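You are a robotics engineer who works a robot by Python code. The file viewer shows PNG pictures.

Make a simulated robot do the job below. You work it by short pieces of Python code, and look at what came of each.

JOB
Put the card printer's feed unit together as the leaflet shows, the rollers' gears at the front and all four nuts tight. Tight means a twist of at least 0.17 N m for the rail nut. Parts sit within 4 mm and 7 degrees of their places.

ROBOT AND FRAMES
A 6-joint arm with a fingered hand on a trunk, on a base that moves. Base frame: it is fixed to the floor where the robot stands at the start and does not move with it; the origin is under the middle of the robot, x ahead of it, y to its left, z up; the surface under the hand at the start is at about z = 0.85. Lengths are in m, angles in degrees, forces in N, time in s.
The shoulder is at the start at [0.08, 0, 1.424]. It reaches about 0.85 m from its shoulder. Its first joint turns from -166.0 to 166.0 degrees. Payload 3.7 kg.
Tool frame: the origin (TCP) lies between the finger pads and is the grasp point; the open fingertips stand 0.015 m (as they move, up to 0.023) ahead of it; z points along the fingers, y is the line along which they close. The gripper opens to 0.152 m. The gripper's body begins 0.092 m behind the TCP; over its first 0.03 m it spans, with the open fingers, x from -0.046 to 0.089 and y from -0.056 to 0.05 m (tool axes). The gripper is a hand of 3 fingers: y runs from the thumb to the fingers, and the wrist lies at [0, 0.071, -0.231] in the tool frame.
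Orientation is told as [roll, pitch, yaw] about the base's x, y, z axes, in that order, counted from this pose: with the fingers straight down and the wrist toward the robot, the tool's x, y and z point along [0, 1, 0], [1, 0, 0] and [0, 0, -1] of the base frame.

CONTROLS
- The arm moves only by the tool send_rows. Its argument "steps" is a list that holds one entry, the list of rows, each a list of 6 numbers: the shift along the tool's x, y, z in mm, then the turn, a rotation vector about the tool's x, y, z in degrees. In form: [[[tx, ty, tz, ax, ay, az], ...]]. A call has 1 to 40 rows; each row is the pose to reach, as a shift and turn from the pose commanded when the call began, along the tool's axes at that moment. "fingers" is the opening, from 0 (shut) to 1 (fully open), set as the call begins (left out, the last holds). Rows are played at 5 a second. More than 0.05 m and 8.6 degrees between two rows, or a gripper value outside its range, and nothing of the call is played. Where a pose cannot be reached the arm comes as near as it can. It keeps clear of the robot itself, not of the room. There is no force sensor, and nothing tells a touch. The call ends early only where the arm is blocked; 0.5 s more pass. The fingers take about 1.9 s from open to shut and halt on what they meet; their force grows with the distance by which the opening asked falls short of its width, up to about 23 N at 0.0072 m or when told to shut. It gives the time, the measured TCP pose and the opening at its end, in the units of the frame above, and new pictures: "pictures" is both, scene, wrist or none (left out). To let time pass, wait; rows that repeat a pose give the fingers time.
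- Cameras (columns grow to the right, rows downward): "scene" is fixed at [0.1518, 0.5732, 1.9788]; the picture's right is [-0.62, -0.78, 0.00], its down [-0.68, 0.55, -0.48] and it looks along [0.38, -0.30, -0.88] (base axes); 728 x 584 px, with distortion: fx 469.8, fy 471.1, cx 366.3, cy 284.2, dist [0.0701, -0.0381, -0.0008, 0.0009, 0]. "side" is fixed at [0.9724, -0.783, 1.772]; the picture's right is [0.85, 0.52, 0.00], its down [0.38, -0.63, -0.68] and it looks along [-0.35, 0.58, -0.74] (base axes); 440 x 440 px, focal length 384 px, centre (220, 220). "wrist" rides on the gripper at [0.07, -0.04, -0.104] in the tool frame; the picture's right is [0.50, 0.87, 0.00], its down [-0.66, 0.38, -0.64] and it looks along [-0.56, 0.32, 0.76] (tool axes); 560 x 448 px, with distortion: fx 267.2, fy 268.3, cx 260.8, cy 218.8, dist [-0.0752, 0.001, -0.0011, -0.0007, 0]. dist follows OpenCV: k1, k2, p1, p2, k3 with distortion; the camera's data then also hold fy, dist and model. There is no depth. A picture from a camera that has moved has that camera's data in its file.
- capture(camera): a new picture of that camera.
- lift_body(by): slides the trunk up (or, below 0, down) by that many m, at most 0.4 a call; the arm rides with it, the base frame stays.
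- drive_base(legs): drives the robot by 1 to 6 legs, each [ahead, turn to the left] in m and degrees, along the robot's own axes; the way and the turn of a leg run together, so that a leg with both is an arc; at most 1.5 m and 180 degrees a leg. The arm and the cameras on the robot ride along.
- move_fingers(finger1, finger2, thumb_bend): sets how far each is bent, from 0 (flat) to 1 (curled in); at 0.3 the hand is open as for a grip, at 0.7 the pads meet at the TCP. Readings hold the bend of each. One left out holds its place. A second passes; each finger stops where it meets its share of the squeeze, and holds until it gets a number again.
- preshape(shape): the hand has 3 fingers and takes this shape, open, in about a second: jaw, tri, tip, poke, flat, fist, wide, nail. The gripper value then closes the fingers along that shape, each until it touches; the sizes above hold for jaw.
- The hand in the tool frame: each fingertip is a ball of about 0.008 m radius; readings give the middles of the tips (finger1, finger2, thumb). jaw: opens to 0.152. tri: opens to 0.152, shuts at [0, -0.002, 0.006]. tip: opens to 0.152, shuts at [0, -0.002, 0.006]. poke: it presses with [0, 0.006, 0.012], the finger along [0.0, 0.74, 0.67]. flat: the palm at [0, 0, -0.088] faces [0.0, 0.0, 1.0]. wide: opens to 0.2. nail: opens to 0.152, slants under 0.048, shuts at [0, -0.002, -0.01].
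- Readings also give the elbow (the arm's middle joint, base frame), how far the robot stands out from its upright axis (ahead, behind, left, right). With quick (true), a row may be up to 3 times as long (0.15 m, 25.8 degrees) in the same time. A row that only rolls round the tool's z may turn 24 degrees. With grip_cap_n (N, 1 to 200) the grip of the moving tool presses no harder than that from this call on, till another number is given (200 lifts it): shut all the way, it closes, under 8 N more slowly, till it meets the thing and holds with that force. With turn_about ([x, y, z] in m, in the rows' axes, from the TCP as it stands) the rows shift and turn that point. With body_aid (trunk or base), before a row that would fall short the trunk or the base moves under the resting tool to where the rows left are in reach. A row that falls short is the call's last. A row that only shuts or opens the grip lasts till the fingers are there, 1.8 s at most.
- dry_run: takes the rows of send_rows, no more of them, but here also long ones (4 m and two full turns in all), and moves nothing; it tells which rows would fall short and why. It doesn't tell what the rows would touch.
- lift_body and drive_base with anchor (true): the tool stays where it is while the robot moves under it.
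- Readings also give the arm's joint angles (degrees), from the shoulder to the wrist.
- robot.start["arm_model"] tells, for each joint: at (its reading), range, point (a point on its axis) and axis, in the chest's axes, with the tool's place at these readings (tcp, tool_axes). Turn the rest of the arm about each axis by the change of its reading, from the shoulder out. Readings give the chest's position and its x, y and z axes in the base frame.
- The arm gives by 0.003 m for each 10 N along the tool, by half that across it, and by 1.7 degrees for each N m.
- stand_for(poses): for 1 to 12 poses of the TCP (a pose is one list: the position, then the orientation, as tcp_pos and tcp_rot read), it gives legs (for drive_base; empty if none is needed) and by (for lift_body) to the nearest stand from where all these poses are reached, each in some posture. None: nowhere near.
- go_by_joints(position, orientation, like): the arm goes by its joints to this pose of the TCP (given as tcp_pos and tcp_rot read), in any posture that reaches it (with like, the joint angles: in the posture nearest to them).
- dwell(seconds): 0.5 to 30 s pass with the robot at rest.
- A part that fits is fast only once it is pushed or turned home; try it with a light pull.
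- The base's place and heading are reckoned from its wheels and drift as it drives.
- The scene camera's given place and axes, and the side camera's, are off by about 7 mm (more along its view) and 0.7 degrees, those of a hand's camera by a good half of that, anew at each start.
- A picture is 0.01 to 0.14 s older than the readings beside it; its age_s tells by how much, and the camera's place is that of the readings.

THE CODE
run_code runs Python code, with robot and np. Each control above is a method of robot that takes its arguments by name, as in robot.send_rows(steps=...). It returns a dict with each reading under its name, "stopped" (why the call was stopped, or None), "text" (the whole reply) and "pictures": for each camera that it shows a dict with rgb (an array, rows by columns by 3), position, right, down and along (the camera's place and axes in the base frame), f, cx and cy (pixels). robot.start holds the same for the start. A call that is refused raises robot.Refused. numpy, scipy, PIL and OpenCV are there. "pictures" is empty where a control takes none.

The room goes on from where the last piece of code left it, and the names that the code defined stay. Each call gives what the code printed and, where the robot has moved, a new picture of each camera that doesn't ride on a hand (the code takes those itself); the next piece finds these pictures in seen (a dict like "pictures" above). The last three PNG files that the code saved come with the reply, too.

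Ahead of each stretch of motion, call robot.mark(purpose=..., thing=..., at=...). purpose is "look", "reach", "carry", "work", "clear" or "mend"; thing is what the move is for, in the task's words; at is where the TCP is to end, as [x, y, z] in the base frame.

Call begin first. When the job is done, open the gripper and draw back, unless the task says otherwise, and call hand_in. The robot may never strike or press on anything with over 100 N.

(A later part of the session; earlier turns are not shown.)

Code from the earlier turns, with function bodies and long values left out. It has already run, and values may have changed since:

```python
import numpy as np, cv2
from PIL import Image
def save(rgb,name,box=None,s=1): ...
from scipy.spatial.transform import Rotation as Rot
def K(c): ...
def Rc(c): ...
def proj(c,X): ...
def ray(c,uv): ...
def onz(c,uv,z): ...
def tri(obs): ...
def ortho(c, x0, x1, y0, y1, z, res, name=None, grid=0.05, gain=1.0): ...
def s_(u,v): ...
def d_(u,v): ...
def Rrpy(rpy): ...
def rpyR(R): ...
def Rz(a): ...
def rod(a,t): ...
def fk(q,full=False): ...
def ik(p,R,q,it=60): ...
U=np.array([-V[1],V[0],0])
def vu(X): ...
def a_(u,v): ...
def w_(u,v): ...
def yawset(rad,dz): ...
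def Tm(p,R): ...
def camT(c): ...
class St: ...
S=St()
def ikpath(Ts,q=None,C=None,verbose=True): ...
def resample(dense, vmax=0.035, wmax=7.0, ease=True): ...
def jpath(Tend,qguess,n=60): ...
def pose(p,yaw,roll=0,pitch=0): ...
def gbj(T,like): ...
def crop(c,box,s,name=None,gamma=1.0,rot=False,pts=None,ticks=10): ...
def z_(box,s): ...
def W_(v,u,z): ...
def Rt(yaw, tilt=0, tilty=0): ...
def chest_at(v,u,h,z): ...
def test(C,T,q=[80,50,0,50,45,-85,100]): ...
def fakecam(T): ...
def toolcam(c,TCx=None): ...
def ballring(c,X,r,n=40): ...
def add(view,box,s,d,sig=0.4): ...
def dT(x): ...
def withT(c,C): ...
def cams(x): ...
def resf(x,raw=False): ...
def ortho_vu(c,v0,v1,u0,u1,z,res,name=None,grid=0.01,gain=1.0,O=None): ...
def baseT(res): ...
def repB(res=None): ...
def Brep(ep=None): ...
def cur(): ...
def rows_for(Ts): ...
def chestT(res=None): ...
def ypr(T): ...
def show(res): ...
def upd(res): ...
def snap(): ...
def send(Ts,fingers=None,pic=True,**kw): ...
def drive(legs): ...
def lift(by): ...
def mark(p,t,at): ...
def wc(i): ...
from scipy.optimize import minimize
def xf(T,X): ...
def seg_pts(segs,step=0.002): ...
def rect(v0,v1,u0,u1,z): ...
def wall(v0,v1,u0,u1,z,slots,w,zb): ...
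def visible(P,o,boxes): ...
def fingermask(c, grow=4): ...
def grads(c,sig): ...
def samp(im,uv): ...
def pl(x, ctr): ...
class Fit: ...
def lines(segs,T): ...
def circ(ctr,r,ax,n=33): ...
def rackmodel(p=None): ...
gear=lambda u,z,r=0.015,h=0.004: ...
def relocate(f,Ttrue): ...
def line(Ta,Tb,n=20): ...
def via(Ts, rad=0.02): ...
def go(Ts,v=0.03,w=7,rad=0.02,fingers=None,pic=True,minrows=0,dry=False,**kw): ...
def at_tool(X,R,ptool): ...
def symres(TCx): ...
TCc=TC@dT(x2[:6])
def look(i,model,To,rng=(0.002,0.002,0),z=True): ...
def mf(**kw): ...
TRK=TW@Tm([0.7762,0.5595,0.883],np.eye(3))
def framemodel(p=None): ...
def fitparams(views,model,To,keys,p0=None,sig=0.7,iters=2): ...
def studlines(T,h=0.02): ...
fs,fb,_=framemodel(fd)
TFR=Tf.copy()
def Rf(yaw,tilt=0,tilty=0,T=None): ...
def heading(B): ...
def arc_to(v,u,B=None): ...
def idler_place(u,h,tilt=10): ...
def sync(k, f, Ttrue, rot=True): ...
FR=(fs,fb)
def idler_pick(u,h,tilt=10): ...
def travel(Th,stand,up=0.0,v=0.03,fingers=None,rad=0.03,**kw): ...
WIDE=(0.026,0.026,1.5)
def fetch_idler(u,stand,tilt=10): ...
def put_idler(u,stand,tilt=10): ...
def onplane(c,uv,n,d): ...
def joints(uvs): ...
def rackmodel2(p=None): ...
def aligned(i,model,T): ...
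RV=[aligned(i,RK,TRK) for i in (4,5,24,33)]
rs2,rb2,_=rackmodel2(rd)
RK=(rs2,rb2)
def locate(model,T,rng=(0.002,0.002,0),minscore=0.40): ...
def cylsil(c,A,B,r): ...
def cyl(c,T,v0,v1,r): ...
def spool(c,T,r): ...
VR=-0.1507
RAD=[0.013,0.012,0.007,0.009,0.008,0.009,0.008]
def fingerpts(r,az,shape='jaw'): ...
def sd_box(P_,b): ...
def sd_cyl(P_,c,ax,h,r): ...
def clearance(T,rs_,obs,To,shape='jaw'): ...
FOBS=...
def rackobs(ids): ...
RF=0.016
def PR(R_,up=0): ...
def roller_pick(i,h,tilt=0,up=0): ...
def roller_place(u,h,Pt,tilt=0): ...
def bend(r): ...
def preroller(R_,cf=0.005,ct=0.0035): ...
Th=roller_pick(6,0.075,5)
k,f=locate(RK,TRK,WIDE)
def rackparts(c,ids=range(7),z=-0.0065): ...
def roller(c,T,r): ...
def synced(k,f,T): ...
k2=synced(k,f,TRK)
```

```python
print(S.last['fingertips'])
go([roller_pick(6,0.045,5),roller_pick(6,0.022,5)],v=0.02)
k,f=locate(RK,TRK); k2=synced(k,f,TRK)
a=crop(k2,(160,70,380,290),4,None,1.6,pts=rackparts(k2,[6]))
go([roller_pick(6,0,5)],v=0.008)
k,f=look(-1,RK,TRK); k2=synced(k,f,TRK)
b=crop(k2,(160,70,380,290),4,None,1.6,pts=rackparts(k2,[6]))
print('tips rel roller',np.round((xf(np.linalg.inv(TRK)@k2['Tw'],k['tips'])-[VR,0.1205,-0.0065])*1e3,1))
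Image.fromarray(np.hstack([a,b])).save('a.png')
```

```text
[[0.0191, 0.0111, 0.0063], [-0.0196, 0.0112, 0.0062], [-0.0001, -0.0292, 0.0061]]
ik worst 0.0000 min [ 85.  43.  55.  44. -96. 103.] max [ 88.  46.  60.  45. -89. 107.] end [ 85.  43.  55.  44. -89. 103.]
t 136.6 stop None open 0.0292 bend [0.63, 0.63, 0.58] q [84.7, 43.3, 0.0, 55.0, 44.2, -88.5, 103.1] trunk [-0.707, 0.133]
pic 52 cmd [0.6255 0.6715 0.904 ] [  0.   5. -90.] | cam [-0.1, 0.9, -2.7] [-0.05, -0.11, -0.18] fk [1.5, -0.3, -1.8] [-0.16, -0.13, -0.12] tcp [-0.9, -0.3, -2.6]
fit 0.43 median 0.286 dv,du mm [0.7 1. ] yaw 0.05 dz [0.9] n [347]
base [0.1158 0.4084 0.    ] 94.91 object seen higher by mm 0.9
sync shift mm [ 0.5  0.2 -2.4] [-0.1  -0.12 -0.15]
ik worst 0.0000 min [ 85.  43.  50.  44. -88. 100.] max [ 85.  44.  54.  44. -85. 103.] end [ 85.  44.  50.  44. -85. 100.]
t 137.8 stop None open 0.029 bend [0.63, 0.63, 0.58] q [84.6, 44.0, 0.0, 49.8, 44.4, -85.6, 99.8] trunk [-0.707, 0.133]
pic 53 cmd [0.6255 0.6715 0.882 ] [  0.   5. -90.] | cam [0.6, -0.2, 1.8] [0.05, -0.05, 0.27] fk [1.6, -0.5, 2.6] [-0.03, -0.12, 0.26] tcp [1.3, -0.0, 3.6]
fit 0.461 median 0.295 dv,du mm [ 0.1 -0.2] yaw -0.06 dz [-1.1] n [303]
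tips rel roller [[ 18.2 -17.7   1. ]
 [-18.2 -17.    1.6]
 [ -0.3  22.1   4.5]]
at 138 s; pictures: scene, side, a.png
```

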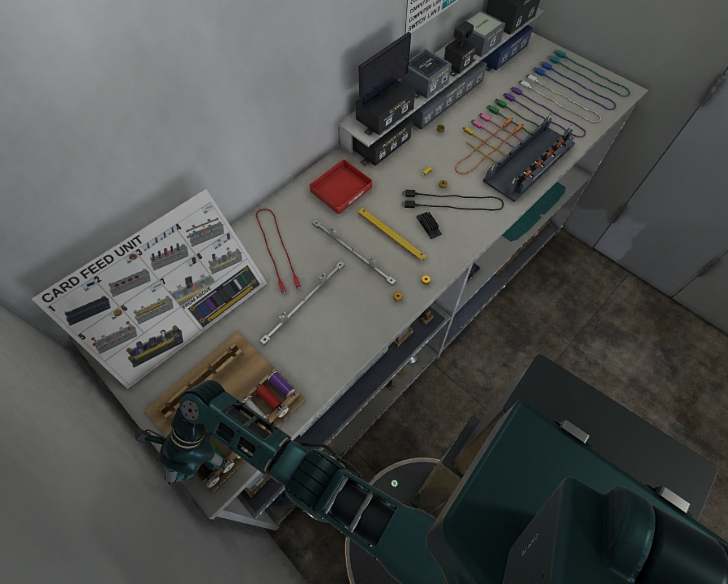

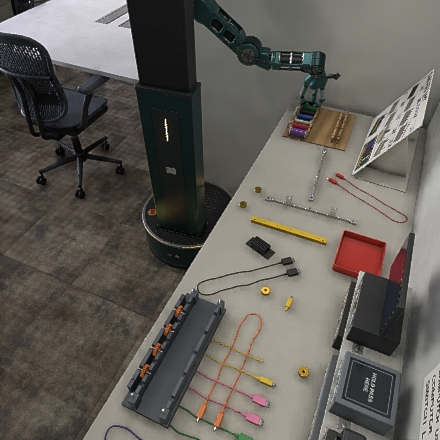

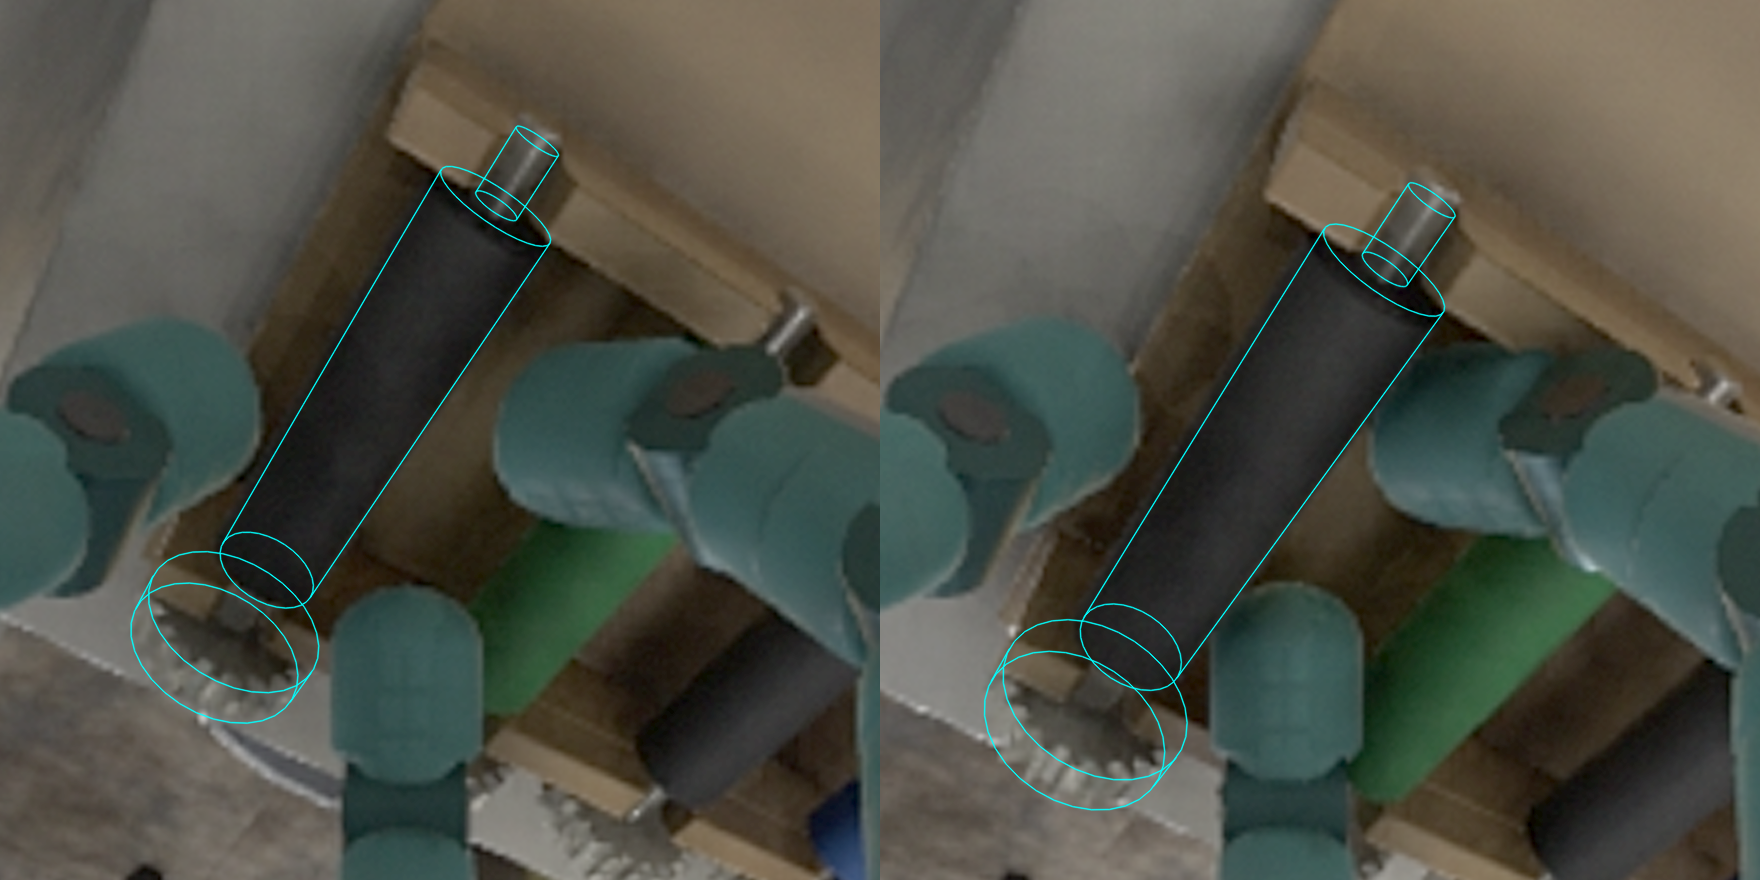

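```python
sync(k,f,TRK,rot=False)
go([roller_pick(6,0,5)],v=0.004,pic=False)
mf(finger1=0.72,finger2=0.72,thumb_bend=0.72)
snap(); k,f=look(-1,RK,TRK); k2=synced(k,f,TRK)
print('tips rel roller',np.round((xf(np.linalg.inv(TRK)@k2['Tw'],k['tips'])-[VR,0.1205,-0.0065])*1e3,1))
a=crop(k2,(160,70,380,290),4,None,1.6,pts=rackparts(k2,[6]))
Hin=np.linalg.inv(k2['Tw'])@TRK@Tm([VR,0.1205,-0.0065],np.eye(3))
mark('carry','black roller',roller_pick(6,0.035,5)[:3,3])
go([roller_pick(6,0.035,5)],v=0.01); print(S.last['fingertips'])
kt=toolcam(S.W[-1],TCc)
b=crop(kt,(160,70,380,290),4,None,1.6,pts=roller(kt,Hin,0.008))
Image.fromarray(np.hstack([a,b])).save('a.png')
```

```text
base [0.1158 0.4081 0.    ] 94.97 object seen higher by mm -1.1
sync shift mm [ 0.8 -0.2  2.5] [0. 0. 0.]
ik worst 0.0000 min [ 85.  44.  50.  44. -85. 100.] max [ 85.  44.  50.  44. -85. 100.] end [ 85.  44.  50.  44. -85. 100.]
t 138.5 stop None open 0.0284 bend [0.64, 0.64, 0.58] q [84.6, 44.0, 0.0, 49.6, 44.4, -85.5, 99.6] trunk [-0.707, 0.133]
t 139.5 stop None open 0.0188 bend [0.66, 0.65, 0.67] q [84.7, 44.1, 0.0, 49.3, 44.6, -85.3, 99.4] trunk [-0.707, 0.133]
[[0.0151, 0.008, 0.0063], [-0.014, 0.0082, 0.0076], [0.0003, -0.0216, 0.0111]]
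pic 54 cmd [0.6255 0.6715 0.882 ] [  0.   5. -90.] | cam [1.4, -0.8, 1.2] [0.02, -0.19, 0.31] fk [1.7, -0.9, 1.5] [-0.11, -0.29, 0.31] tcp [2.3, -0.8, 1.3]
fit 0.454 median 0.305 dv,du mm [ 0.2 -0.2] yaw -0.01 dz [-0.6] n [266]
tips rel roller [[ 15.4 -14.5  -0. ]
 [-13.7 -14.8  -1.3]
 [  0.5  15.3  -2.1]]
ik worst 0.0000 min [ 85.  44.  51.  44. -91. 100.] max [ 85.  44.  57.  44. -86. 105.] end [ 85.  44.  57.  44. -91. 105.]
t 140.8 stop None open 0.019 bend [0.65, 0.65, 0.67] q [84.6, 43.8, 0.0, 57.0, 44.3, -90.6, 104.6] trunk [-0.707, 0.133]
pic 55 cmd [0.6255 0.6715 0.917 ] [  0.   5. -90.] | cam [1.5, -0.8, -2.2] [0.04, -0.13, 0.32] fk [2.1, 0.2, -0.9] [-0.1, -0.17, 0.39] tcp [1.4, 0.4, -0.7]
[[0.0148, 0.0093, 0.0061], [-0.0158, 0.0079, 0.0085], [0.0003, -0.0216, 0.0111]]
at 141 s; pictures: scene, side, a.png
```

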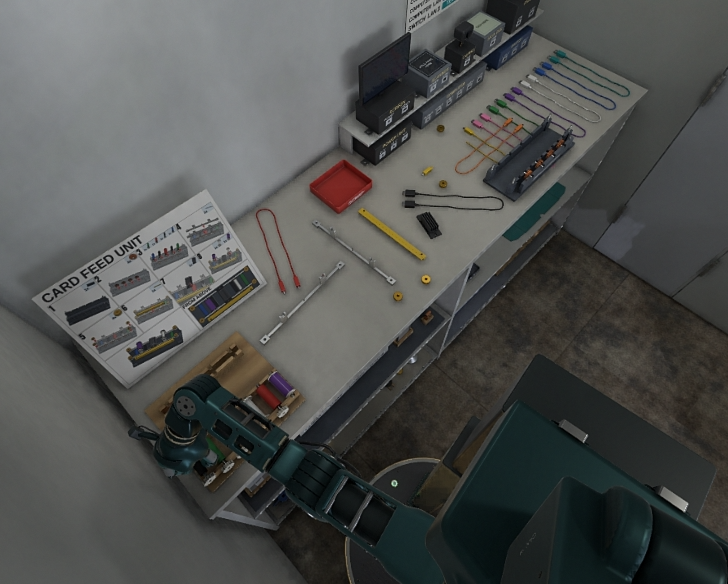

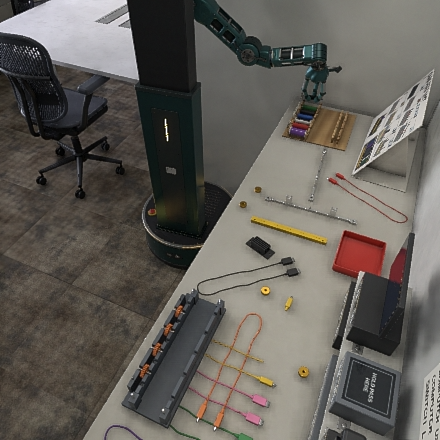

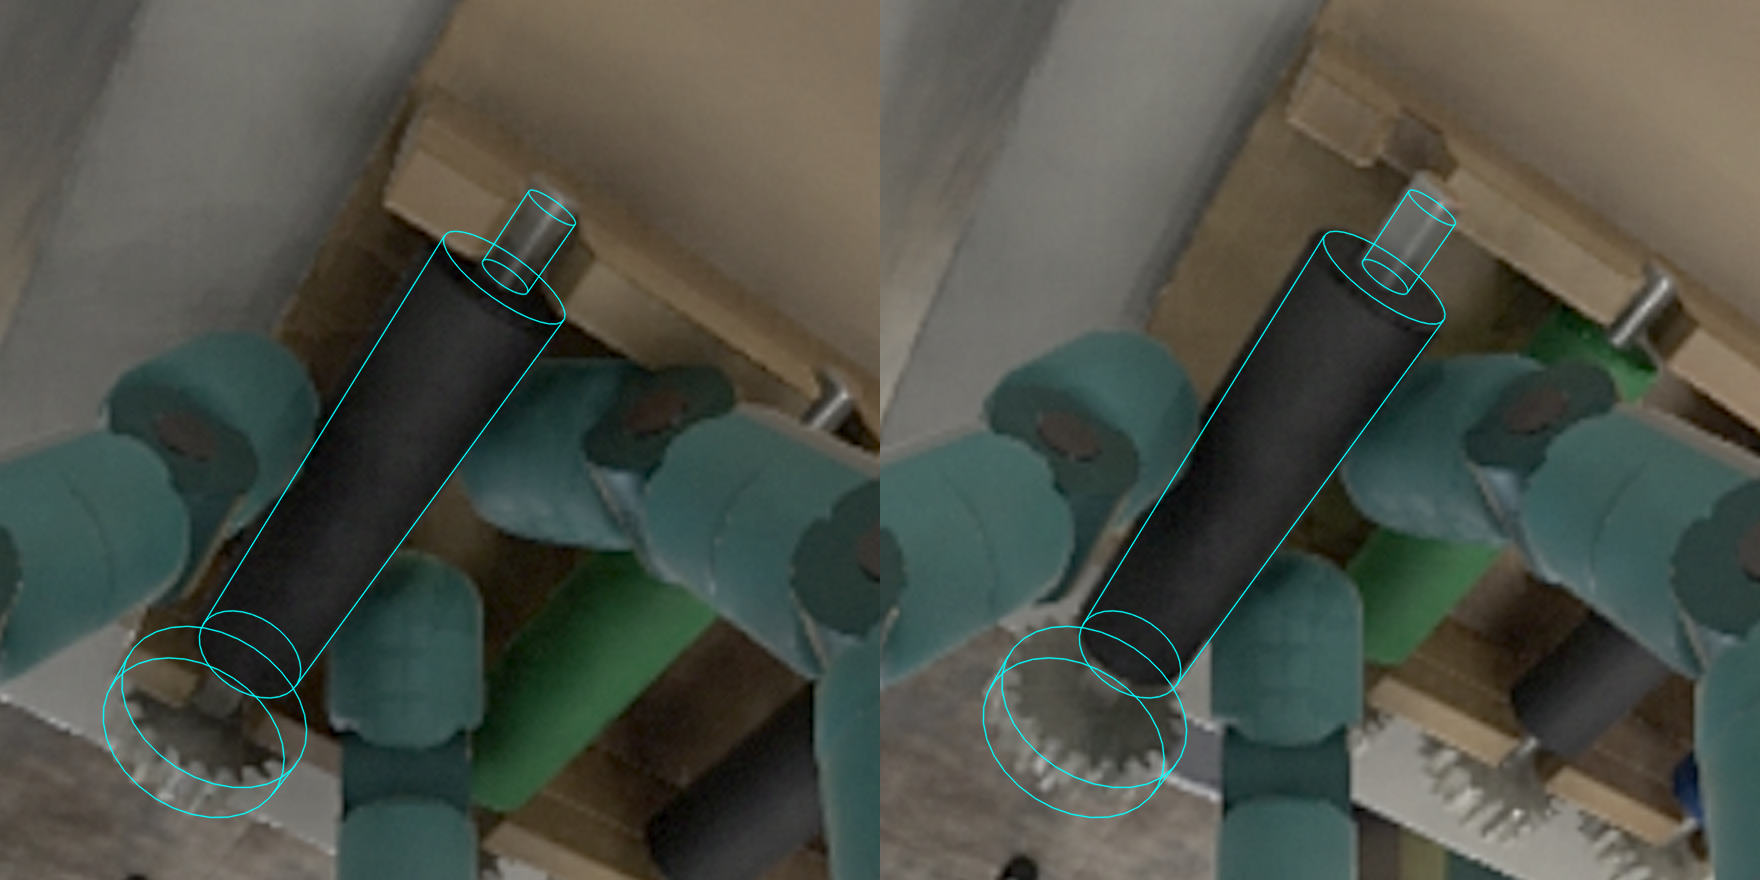

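```python
def rolleredges(c,H,R_,kind='roller'):
    # visible outline points and tangents of a roller held at H (camera c in the same frame)
    o=xf(np.linalg.inv(H),c['position']); P_=[];D_=[]
    def sil(v0,v1,r,n):
        w=np.array([0,o[1],o[2]]);D=np.linalg.norm(w);w/=D;nn=np.cross([1,0,0],w)
        for sg in (-1,1):
            q=w*r*r/D+sg*nn*r*np.sqrt(1-(r/D)**2)
            for v in np.linspace(v0,v1,n): P_.append(q+[v,0,0]);D_.append([1,0,0])
    def arc(v,r,a0,a1,n):
        a=np.arctan2(o[2],o[1])
        for t in np.radians(np.linspace(a0,a1,n))+a: P_.append([v,r*np.cos(t),r*np.sin(t)]);D_.append([0,-np.sin(t),np.cos(t)])
    if kind=='roller':
        sil(-0.031,0.031,R_,32); sil(0.037,0.042,0.003,6); arc(0.033,R_,-80,80,14); arc(-0.033,R_,-70,70,14); arc(0.043,0.003,110,250,6)
        arc(0.033,R_,95,130,4);arc(0.033,R_,230,265,4); arc(-0.053,0.0145,-70,70,14)
    else:
        sil(-0.028,0.018 if R_<0.01 else 0.026,R_,28); sil(0.038,0.042,0.003,5); arc(0.033,0.015,0,360,36); arc(-0.033,0.015,-80,80,18); arc(0.043,0.003,110,250,6)
    return np.array(P_),np.array(D_,float)
def fit_inhand(c,H0,R_,kind='roller',pri=(1.2,1.0,0.7,2.0,1.5)):
    kt=toolcam(c,TCc); P_,D_=rolleredges(kt,H0,R_,kind)
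    uv=proj(kt,xf(H0,P_)); t=proj(kt,xf(H0,P_+D_*1e-3))-uv; n=np.c_[-t[:,1],t[:,0]]/np.linalg.norm(t,axis=1)[:,None]
    def Hx(y): return H0@Tm(y[:3]*1e-3,Rot.from_rotvec(np.radians([0,y[3],y[4]])).as_matrix())
    y=np.zeros(5)
    for sig in (1.6,0.8):
        G=grads(c,sig)
        def obj(y):
            uv=proj(kt,xf(Hx(y),P_)); g=np.sqrt(((samp(G[0],uv)*n[:,:1]+samp(G[1],uv)*n[:,1:])**2).sum(1))
            return -np.sqrt(g+0.004).mean()+0.002*np.sum((y/np.array(pri))**2)
        r=minimize(obj,y,method='Nelder-Mead',options=dict(initial_simplex=np.vstack([y,y+0.6*np.eye(5)]),xatol=0.01,fatol=1e-7,maxiter=1500)); y=r.x
    print('in hand: dv,du,dz mm',np.round(y[:3],2),'pitch,yaw',np.round(y[3:],2),'score',round(-r.fun,3)); return Hx(y)
fit_inhand(S.W[54],Hin,0.0082); H1=fit_inhand(S.W[55],Hin,0.0082)
def hold_pose(H,Tobj,tilt):
    # tool pose that puts the held part at Tobj, rolled about its axis so the hand has this tilt
    best=None
    for a in np.arange(-40,40,0.25):
        T=Tobj@Tm([0,0,0],Rot.from_euler('x',a,degrees=True).as_matrix())@np.linalg.inv(H)
        e=abs(np.degrees(np.arcsin(-T[2,1]))-tilt)
        if best is None or e<best[0]: best=(e,T)
    return best[1]
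def seat(u,h): return TFR@Tm([0,u,-0.0065+h],np.eye(3))
mark('carry','black roller',hold_pose(H1,seat(-0.056,0),0)[:3,3])
travel(hold_pose(H1,seat(-0.056,0.065),0),(0.075,-0.775),up=0.045,v=0.025)
def partmask(c,H,R_):
    kt=toolcam(c,TCc); m=np.zeros(c['rgb'].shape[:2],np.uint8)
    for v0,v1,r_ in [(-0.034,0.034,R_+0.001),(-0.054,-0.044,0.016),(0.03,0.044,0.004)]:
        p=np.vstack([proj(kt,xf(H,circ((v,0,0),r_,0))) for v in (v0,v1)]); cv2.fillConvexPoly(m,cv2.convexHull(np.round(p).astype(np.int32)),1)
    c['extra']=cv2.dilate(m,np.ones((7,7),np.uint8))>0
H2=fit_inhand(S.W[-1],Hin,0.0082); partmask(S.W[-1],H2,0.008)
k,f=locate(FR,TFR,WIDE); k2=synced(k,f,TFR)
crop(k2,(100,0,420,300),4,'a.png',1.6,pts=lines(fs,TFR)+roller(k2,k2['Tw']@H2,0.0082))
```

```text
in hand: dv,du,dz mm [0.77 0.36 0.16] pitch,yaw [ 1.09 -0.08] score 0.335
in hand: dv,du,dz mm [ 0.77  0.69 -0.04] pitch,yaw [-2.79  0.11] score 0.435
leg [ -1.187 -13.883] heading 81.1
ik worst 0.0000 min [  83.   44.   59.   43. -108.  105.] max [ 85.  47.  64.  44. -92. 109.] end [  83.   47.   64.   43. -108.  105.]
t 142.2 stop None open 0.019 bend [0.65, 0.65, 0.67] q [82.6, 46.8, 0.0, 63.8, 42.5, -108.0, 105.4] trunk [-0.707, 0.133]
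t 148.3 stop None open 0.019 bend [0.65, 0.65, 0.67] q [82.6, 46.9, 0.0, 63.6, 42.5, -107.9, 105.4] trunk [-0.707, 0.133]
base [ 0.0802 -0.7807  0.    ] 81.92 [0.1827, -0.7426, 89.6]
pic 56 cmd [ 0.6104 -0.6378  0.9685] [ -2.77  -0.   -90.37] | cam [0.9, -2.5, 0.2] [0.16, 0.03, -0.06] fk [0.9, -0.1, -0.7] [0.17, -0.0, -0.06] tcp [0.0, -1.5, -1.0]
in hand: dv,du,dz mm [0.34 0.47 0.13] pitch,yaw [-3.23  0.37] score 0.446
fit 0.466 median 0.199 dv,du mm [-2.8 -5.5] yaw 0.34 dz [0.8] n [487]
base [ 0.0821 -0.7722  0.    ] 81.58 object seen higher by mm 0.8
sync shift mm [ 0.6 -0.9 -1. ] [ 0.17  0.01 -0.06]
at 148 s; pictures: scene, side, a.png
```

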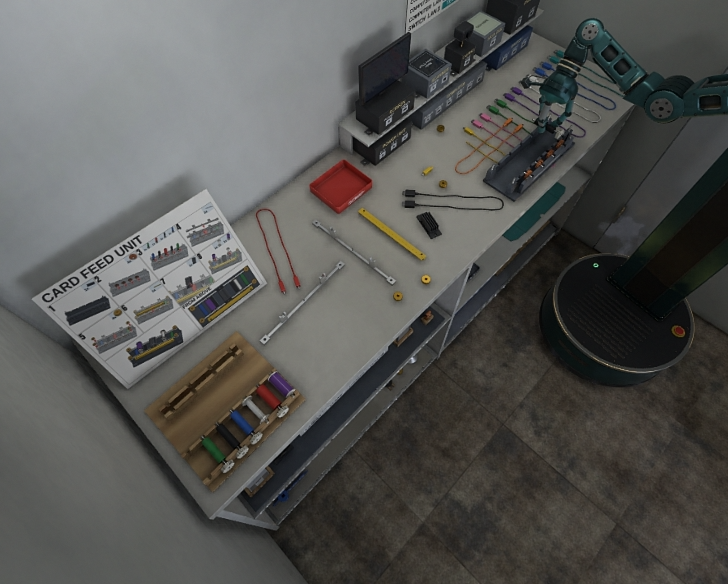

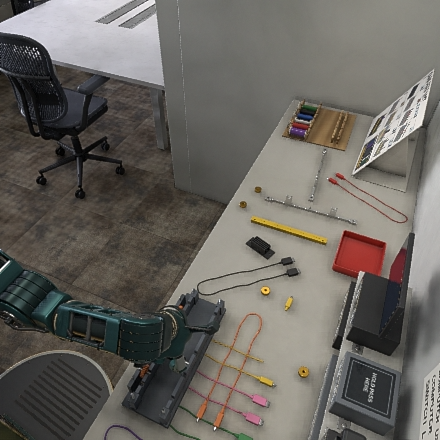

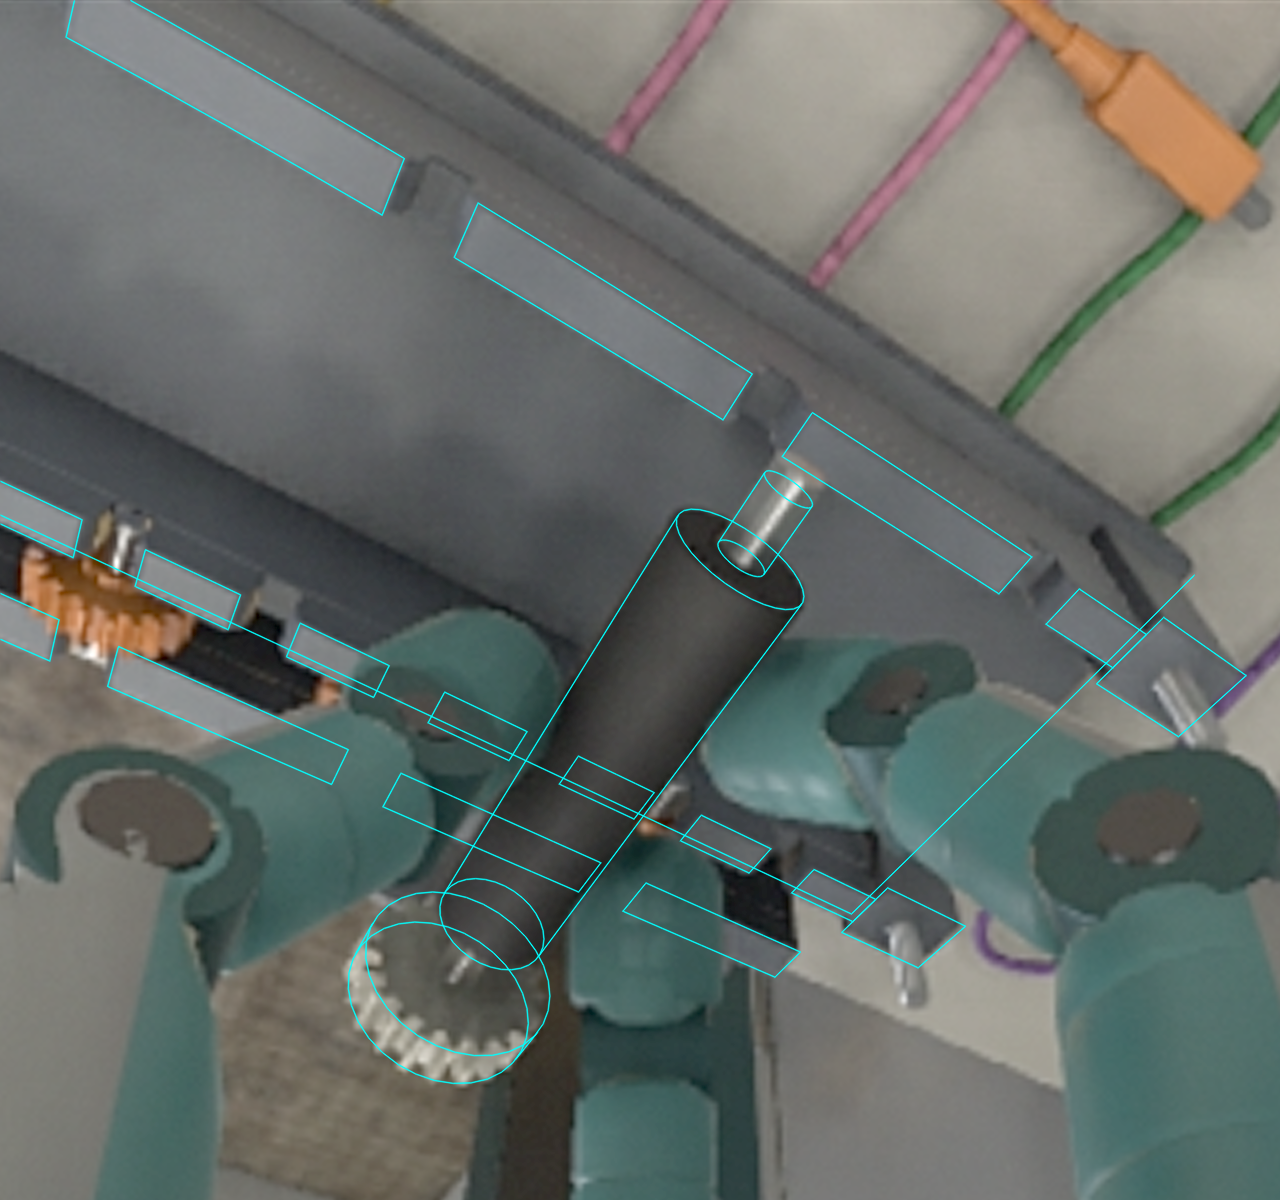

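```python
def relseat(k,f,H,u):
    D=np.linalg.inv(f.T@Tm([0,u,-0.0065],np.eye(3)))@k['Tw']@H
    e=np.round(xf(D,np.array([[0.038,0,0],[-0.038,0,0]]))*1e3,1); print('axle far',e[0]-[38,0,0],'near',e[1]+[38,0,0]); return e
def seat_roller(u,H,R_,tilt=0):
    go([hold_pose(H,seat(u,0.04),tilt),hold_pose(H,seat(u,0.0235),tilt)],v=0.016)
    partmask(S.W[-1],H,R_); k,f=locate(FR,TFR); relseat(k,f,H,u); k2=synced(k,f,TFR)
    a=crop(k2,(160,70,380,290),4,None,1.6,pts=roller(k2,k2['Tw']@H,R_))
    go([hold_pose(H,seat(u,0.0012),tilt)],v=0.005)
    H3=fit_inhand(S.W[-1],H,R_); partmask(S.W[-1],H3,R_); k,f=look(-1,FR,TFR); e=relseat(k,f,H3,u); k2=synced(k,f,TFR)
    b=crop(k2,(160,70,380,290),4,None,1.6,pts=roller(k2,seat(u,0),R_))
    Image.fromarray(np.hstack([a,b])).save('a.png'); return e
seat_roller(-0.056,H2,0.0082)
```

```text
ik worst 0.0000 min [  83.   44.   60.   41. -107.  101.] max [  84.   46.   63.   42. -104.  105.] end [  84.   44.   60.   41. -104.  101.]
t 149.7 stop None open 0.019 bend [0.65, 0.65, 0.67] q [83.4, 43.9, 0.0, 60.7, 41.4, -103.7, 101.1] trunk [-0.707, 0.133]
pic 57 cmd [ 0.6077 -0.6396  0.9268] [ -3.18  -0.01 -91.5 ] | cam [-0.2, -0.8, 0.2] [-0.11, 0.08, 0.25] fk [0.9, 0.6, 0.2] [-0.23, -0.05, 0.22] tcp [0.0, -0.5, -0.5]
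fit 0.42 median 0.221 dv,du mm [0.2 0.2] yaw 0.04 dz [0.6] n [399]
base [ 0.0818 -0.772   0.    ] 81.55 object seen higher by mm 0.6
sync shift mm [ 0.2 -0.1 -0.4] [-0.17  0.02  0.23]
axle far [-0.1  0.2 23.2] near [-0.1 -0.1 22.9]
ik worst 0.0000 min [  83.   44.   56.   41. -103.   98.] max [  83.   44.   60.   41. -100.  101.] end [  83.   44.   56.   41. -100.   98.]
t 151.7 stop None open 0.019 bend [0.65, 0.65, 0.67] q [83.6, 43.2, 0.0, 57.3, 40.8, -100.5, 98.5] trunk [-0.707, 0.133]
pic 58 cmd [ 0.6077 -0.6396  0.9045] [ -3.18  -0.01 -91.5 ] | cam [-1.0, -0.3, 0.5] [-0.0, -0.03, -0.3] fk [-1.1, 1.2, 0.5] [-0.22, -0.03, -0.21] tcp [-1.6, -0.9, 1.9]
in hand: dv,du,dz mm [0.09 0.25 0.4 ] pitch,yaw [-0.22  0.59] score 0.373
fit 0.4 median 0.215 dv,du mm [-0.  -0.5] yaw -0.08 dz [0.1] n [322]
axle far [-0.2  0.4  2. ] near [-0.2 -0.2  1.6]
at 152 s; pictures: scene, side, a.png
```

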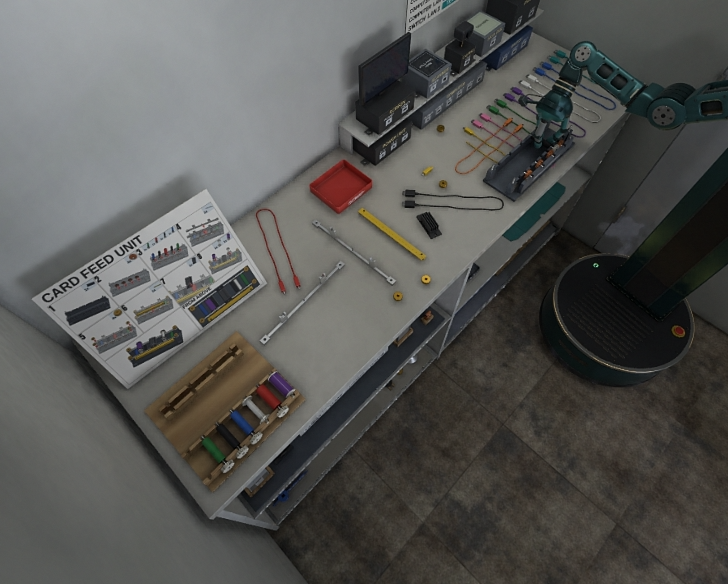

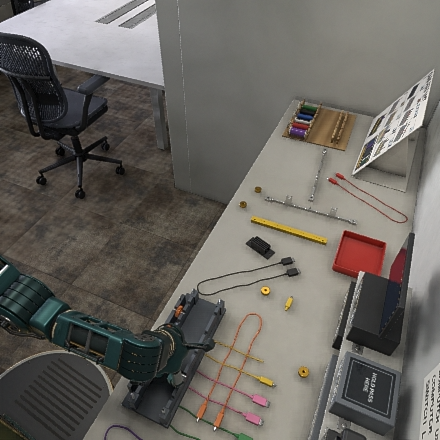

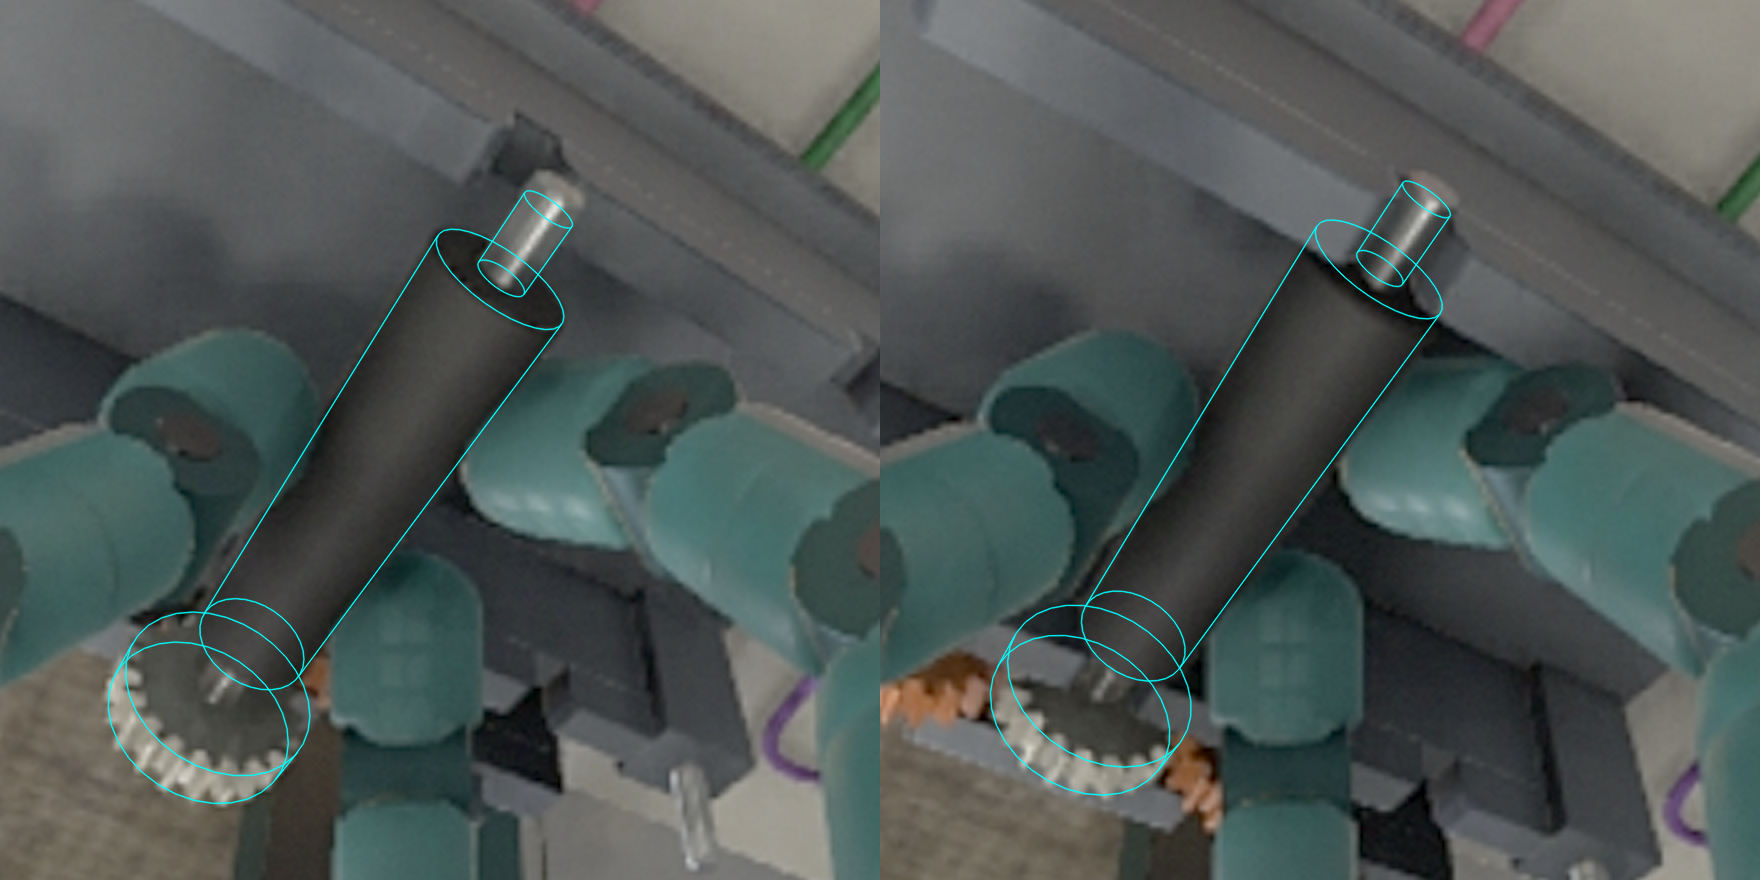

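```python
def release_roller(u,R_,Rnext,thing,cf=0.005,ct=0.0035):
    T=cur(); T[2,3]+=0.045
    mark('clear',thing,T[:3,3])
    preroller(Rnext,cf,ct)
    go([T],v=0.014)
    k,f=look(-1,FR,TFR); k2=synced(k,f,TFR)
    Image.fromarray(np.hstack([crop(k2,(160,40,380,260),4,None,1.6),crop(k2,(160,40,380,260),4,None,1.6,pts=roller(k2,seat(u,0),R_))])).save('b.png')
release_roller(-0.056,0.0082,0.009,'black roller')
```

```text
t 152.7 stop None open 0.0323 bend [0.63, 0.63, 0.58] q [83.6, 43.2, 0.0, 57.4, 40.8, -100.5, 98.6] trunk [-0.707, 0.133]
[[0.019, 0.0115, 0.0058], [-0.0185, 0.0104, 0.0073], [0.0, -0.0332, 0.0069]]
ik worst 0.0000 min [  83.   44.   57.   41. -107.   99.] max [  83.   45.   63.   42. -101.  104.] end [  83.   45.   63.   42. -107.  104.]
t 154.2 stop None open 0.03 bend [0.64, 0.63, 0.58] q [83.7, 44.6, 0.0, 64.2, 42.2, -106.7, 104.1] trunk [-0.707, 0.133]
pic 59 cmd [ 0.6077 -0.6396  0.9495] [ -3.18  -0.01 -91.5 ] | cam [-1.8, -0.5, -0.6] [-0.18, -0.06, -0.24] fk [-1.6, 0.1, -0.1] [-0.26, -0.11, -0.27] tcp [-2.7, 0.5, 1.5]
fit 0.459 median 0.255 dv,du mm [-0.4  0.7] yaw -0.1 dz [0.2] n [478]
at 154 s; pictures: scene, side, b.png
```

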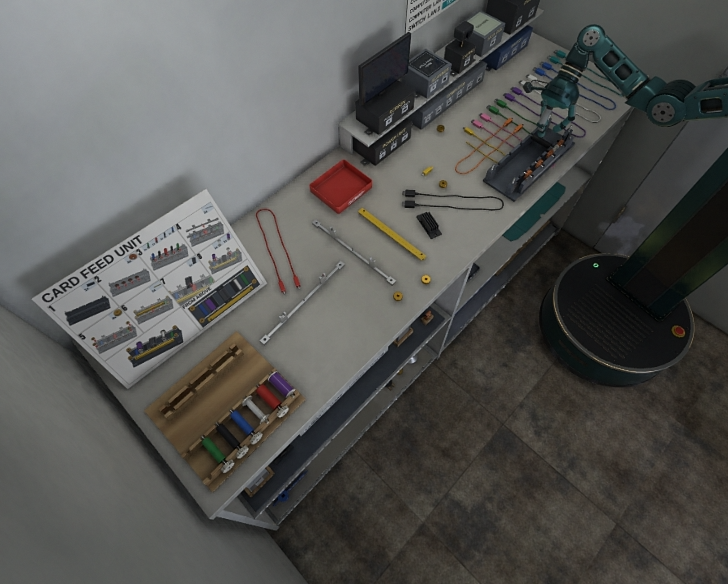

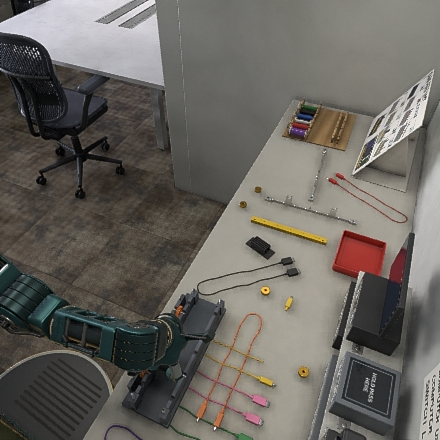

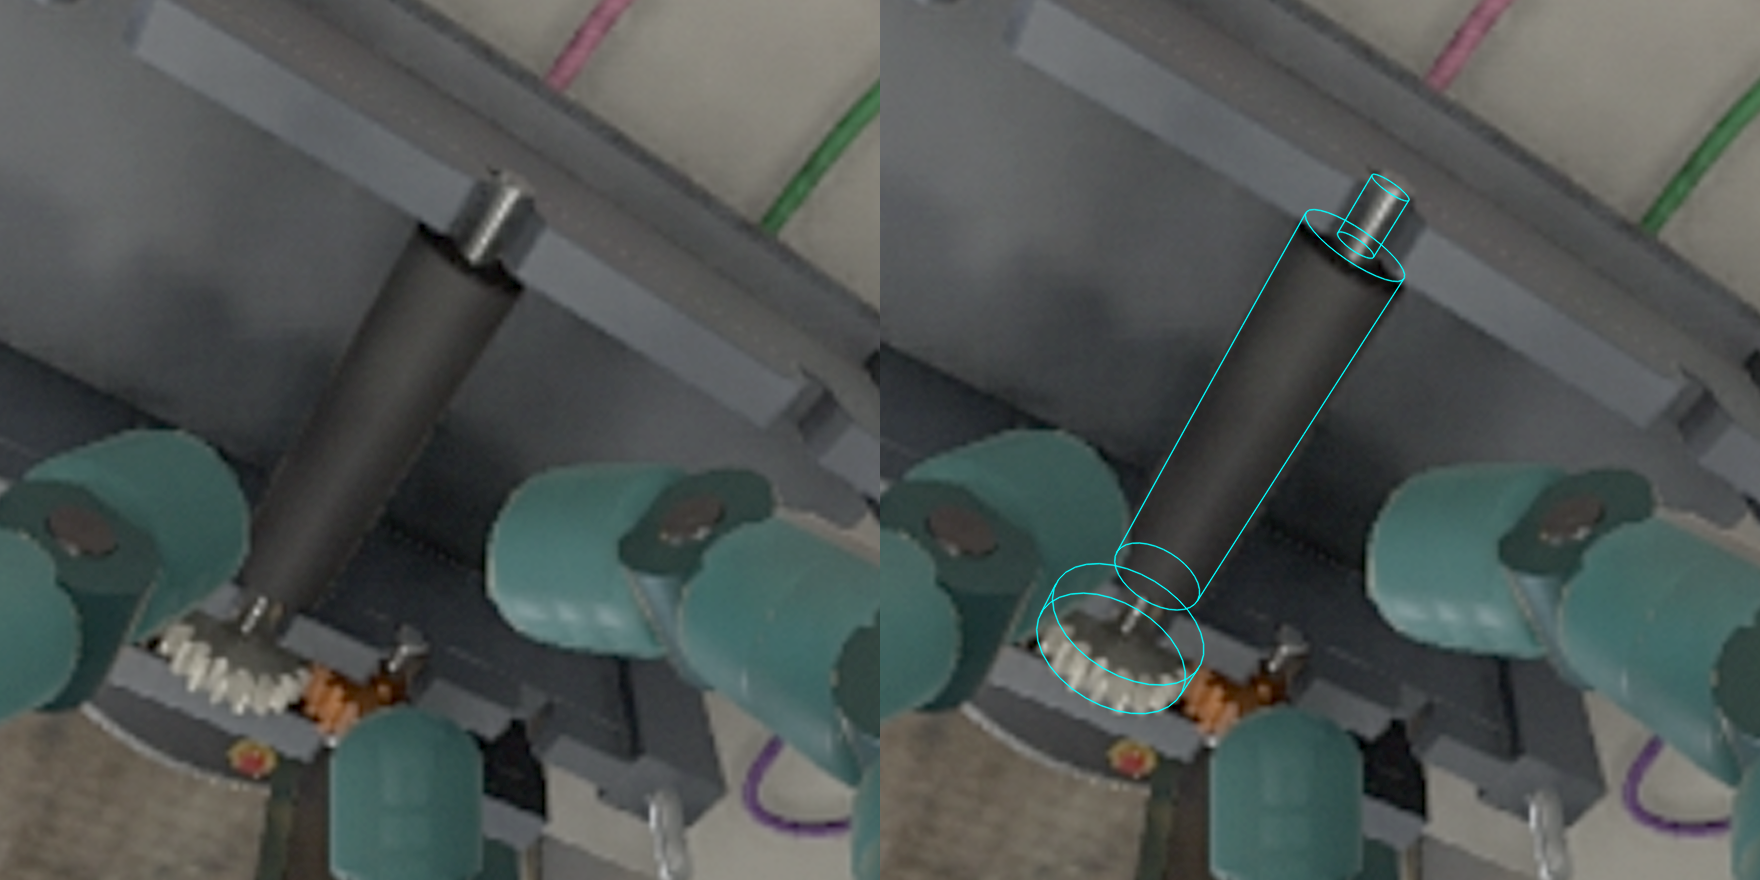

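```python
def fetch_roller(i,stand,thing,tilt=0,up=0,off=0.02,kind='roller'):
    mark('reach',thing,roller_pick(i,0,tilt,up)[:3,3])
    Th=roller_pick(i,0.075,tilt,up); Th[:3,3]-=off*U
    travel(Th,stand,up=0.015)
    locate(RK,TRK,WIDE)
    go([roller_pick(i,0.045,tilt,up),roller_pick(i,0.024,tilt,up)],v=0.02)
    k,f=locate(RK,TRK,minscore=0.37)
    go([roller_pick(i,0,tilt,up)],v=0.008)
    k,f=look(-1,RK,TRK); k2=synced(k,f,TRK); Tr=TRK@Tm([VR,(i-3)*0.04+0.0005,-0.0065],np.eye(3))
    e=xf(np.linalg.inv(Tr)@k2['Tw'],PR(RAD[i],up)); print('grip point rel axis',np.round(e*1e3,1))
    a=crop(k2,(160,70,380,290),4,None,1.6,pts=rackparts(k2,[i]))
    if e[2]>0.002 or abs(e[0])>0.003:
        sync(k,f,TRK,rot=False); go([roller_pick(i,0,tilt,up)],v=0.004,pic=False)
    mf(finger1=0.72,finger2=0.72,thumb_bend=0.72)
    snap(); k,f=look(-1,RK,TRK); k2=synced(k,f,TRK)
    print('tips rel roller',np.round(xf(np.linalg.inv(Tr)@k2['Tw'],k['tips'])*1e3,1).tolist())
    S.Hin=np.linalg.inv(k2['Tw'])@Tr
    T=cur(); T[2,3]+=0.035; mark('carry',thing,T[:3,3]); go([T],v=0.01); print(S.last['fingertips'])
    S.H=fit_inhand(S.W[-1],S.Hin,RAD[i]+0.0002,kind); kt=toolcam(S.W[-1],TCc)
    b=crop(kt,(160,70,380,290),4,None,1.6,pts=(roller if kind=='roller' else spool)(kt,S.H,RAD[i]))
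    Image.fromarray(np.hstack([a,b])).save('a.png')
fetch_roller(5,(0.135,0.38),'green roller')
```

```text
leg [ 1.155 11.624] heading 93.2
ik worst 0.0000 min [  84.   41.   66.   41. -108.  106.] max [  84.   45.   74.   42. -103.  113.] end [  84.   41.   74.   41. -103.  113.]
t 155.3 stop None open 0.0304 bend [0.64, 0.63, 0.58] q [84.2, 40.6, 0.0, 74.2, 40.9, -103.4, 113.2] trunk [-0.707, 0.133]
t 161.0 stop None open 0.0304 bend [0.64, 0.63, 0.58] q [84.2, 40.7, 0.0, 74.1, 40.8, -103.4, 113.1] trunk [-0.707, 0.133]
base [0.1311 0.387  0.    ] 93.57 [0.0649, 0.4052, 102.0]
pic 60 cmd [0.62   0.6214 0.9577] [  0.    0.  -89.6] | cam [-1.7, 1.2, -0.9] [0.34, -0.0, -0.07] fk [-2.0, 0.5, 0.6] [0.21, -0.05, -0.1] tcp [-2.7, 1.2, 0.3]
fit 0.446 median 0.174 dv,du mm [-0.1  5.7] yaw -0.03 dz [-1.7] n [526]
base [0.1313 0.3811 0.    ] 93.6 object seen higher by mm -1.7
sync shift mm [-1.2  0.6  1.6] [ 0.27 -0.03 -0.09]
ik worst 0.0000 min [  82.   40.   64.   39. -102.  108.] max [ 84.  41.  72.  40. -94. 112.] end [ 82.  40.  64.  39. -94. 108.]
t 163.0 stop None open 0.0304 bend [0.64, 0.63, 0.58] q [82.3, 40.2, 0.0, 63.5, 39.1, -93.4, 107.4] trunk [-0.707, 0.133]
pic 61 cmd [0.6255 0.631  0.9067] [  0.   0. -90.] | cam [0.0, 0.1, -0.7] [0.21, 0.03, 0.03] fk [0.2, -0.5, -0.7] [0.01, 0.05, -0.02] tcp [-0.6, -0.2, 0.1]
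fit 0.427 median 0.274 dv,du mm [0.4 1. ] yaw -0.08 dz [0.3] n [377]
base [0.1312 0.3794 0.    ] 93.68 object seen higher by mm 0.3
sync shift mm [ 0.1 -0.1 -0.8] [0.11 0.04 0.  ]
ik worst 0.0000 min [ 82.  40.  59.  39. -93. 104.] max [ 82.  40.  63.  39. -90. 107.] end [ 82.  40.  59.  39. -90. 104.]
t 164.3 stop None open 0.03 bend [0.64, 0.63, 0.58] q [82.2, 40.0, 0.0, 58.9, 39.0, -89.7, 104.5] trunk [-0.707, 0.133]
pic 62 cmd [0.6255 0.631  0.8827] [  0.   0. -90.] | cam [0.6, 0.6, 0.2] [0.13, 0.06, 0.08] fk [0.1, -0.0, 0.3] [0.11, 0.07, 0.07] tcp [0.4, 0.2, 1.6]
fit 0.439 median 0.279 dv,du mm [-0.1  0.1] yaw 0.07 dz [0.] n [301]
grip point rel axis [-0.1  0.2  0.1]
t 165.3 stop None open 0.0189 bend [0.65, 0.65, 0.67] q [82.1, 40.0, 0.0, 58.9, 39.1, -89.7, 104.5] trunk [-0.707, 0.133]
[[0.0153, 0.009, 0.0074], [-0.0159, 0.0095, 0.0069], [0.0, -0.0223, 0.0102]]
pic 63 cmd [0.6255 0.631  0.8827] [  0.   0. -90.] | cam [2.0, 0.2, 0.1] [0.14, 0.07, 0.02] fk [1.4, 0.3, 0.4] [0.12, -0.03, 0.19] tcp [2.3, -0.0, 0.7]
fit 0.434 median 0.282 dv,du mm [0.1 0.1] yaw 0.07 dz [-0.2] n [309]
tips rel roller [[15.0, -16.9, -0.9], [-16.2, -17.5, -0.3], [-0.3, 14.4, -3.7]]
ik worst 0.0000 min [ 82.  40.  60.  39. -95. 105.] max [ 82.  41.  65.  39. -90. 109.] end [ 82.  41.  65.  39. -95. 109.]
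t 166.7 stop None open 0.0185 bend [0.65, 0.65, 0.67] q [82.1, 40.7, 0.0, 65.2, 39.2, -95.0, 108.8] trunk [-0.707, 0.133]
pic 64 cmd [0.6255 0.631  0.9177] [  0.   0. -90.] | cam [1.7, -0.1, 0.2] [0.1, 0.13, 0.13] fk [1.2, -0.7, 0.5] [-0.07, 0.03, 0.19] tcp [0.8, 0.7, 0.3]
[[0.0153, 0.009, 0.0074], [-0.0152, 0.009, 0.0083], [0.0005, -0.0206, 0.0105]]
in hand: dv,du,dz mm [-0.66 -1.37 -0.65] pitch,yaw [-0.81  0.35] score 0.383
at 167 s; pictures: scene, side, a.png
```

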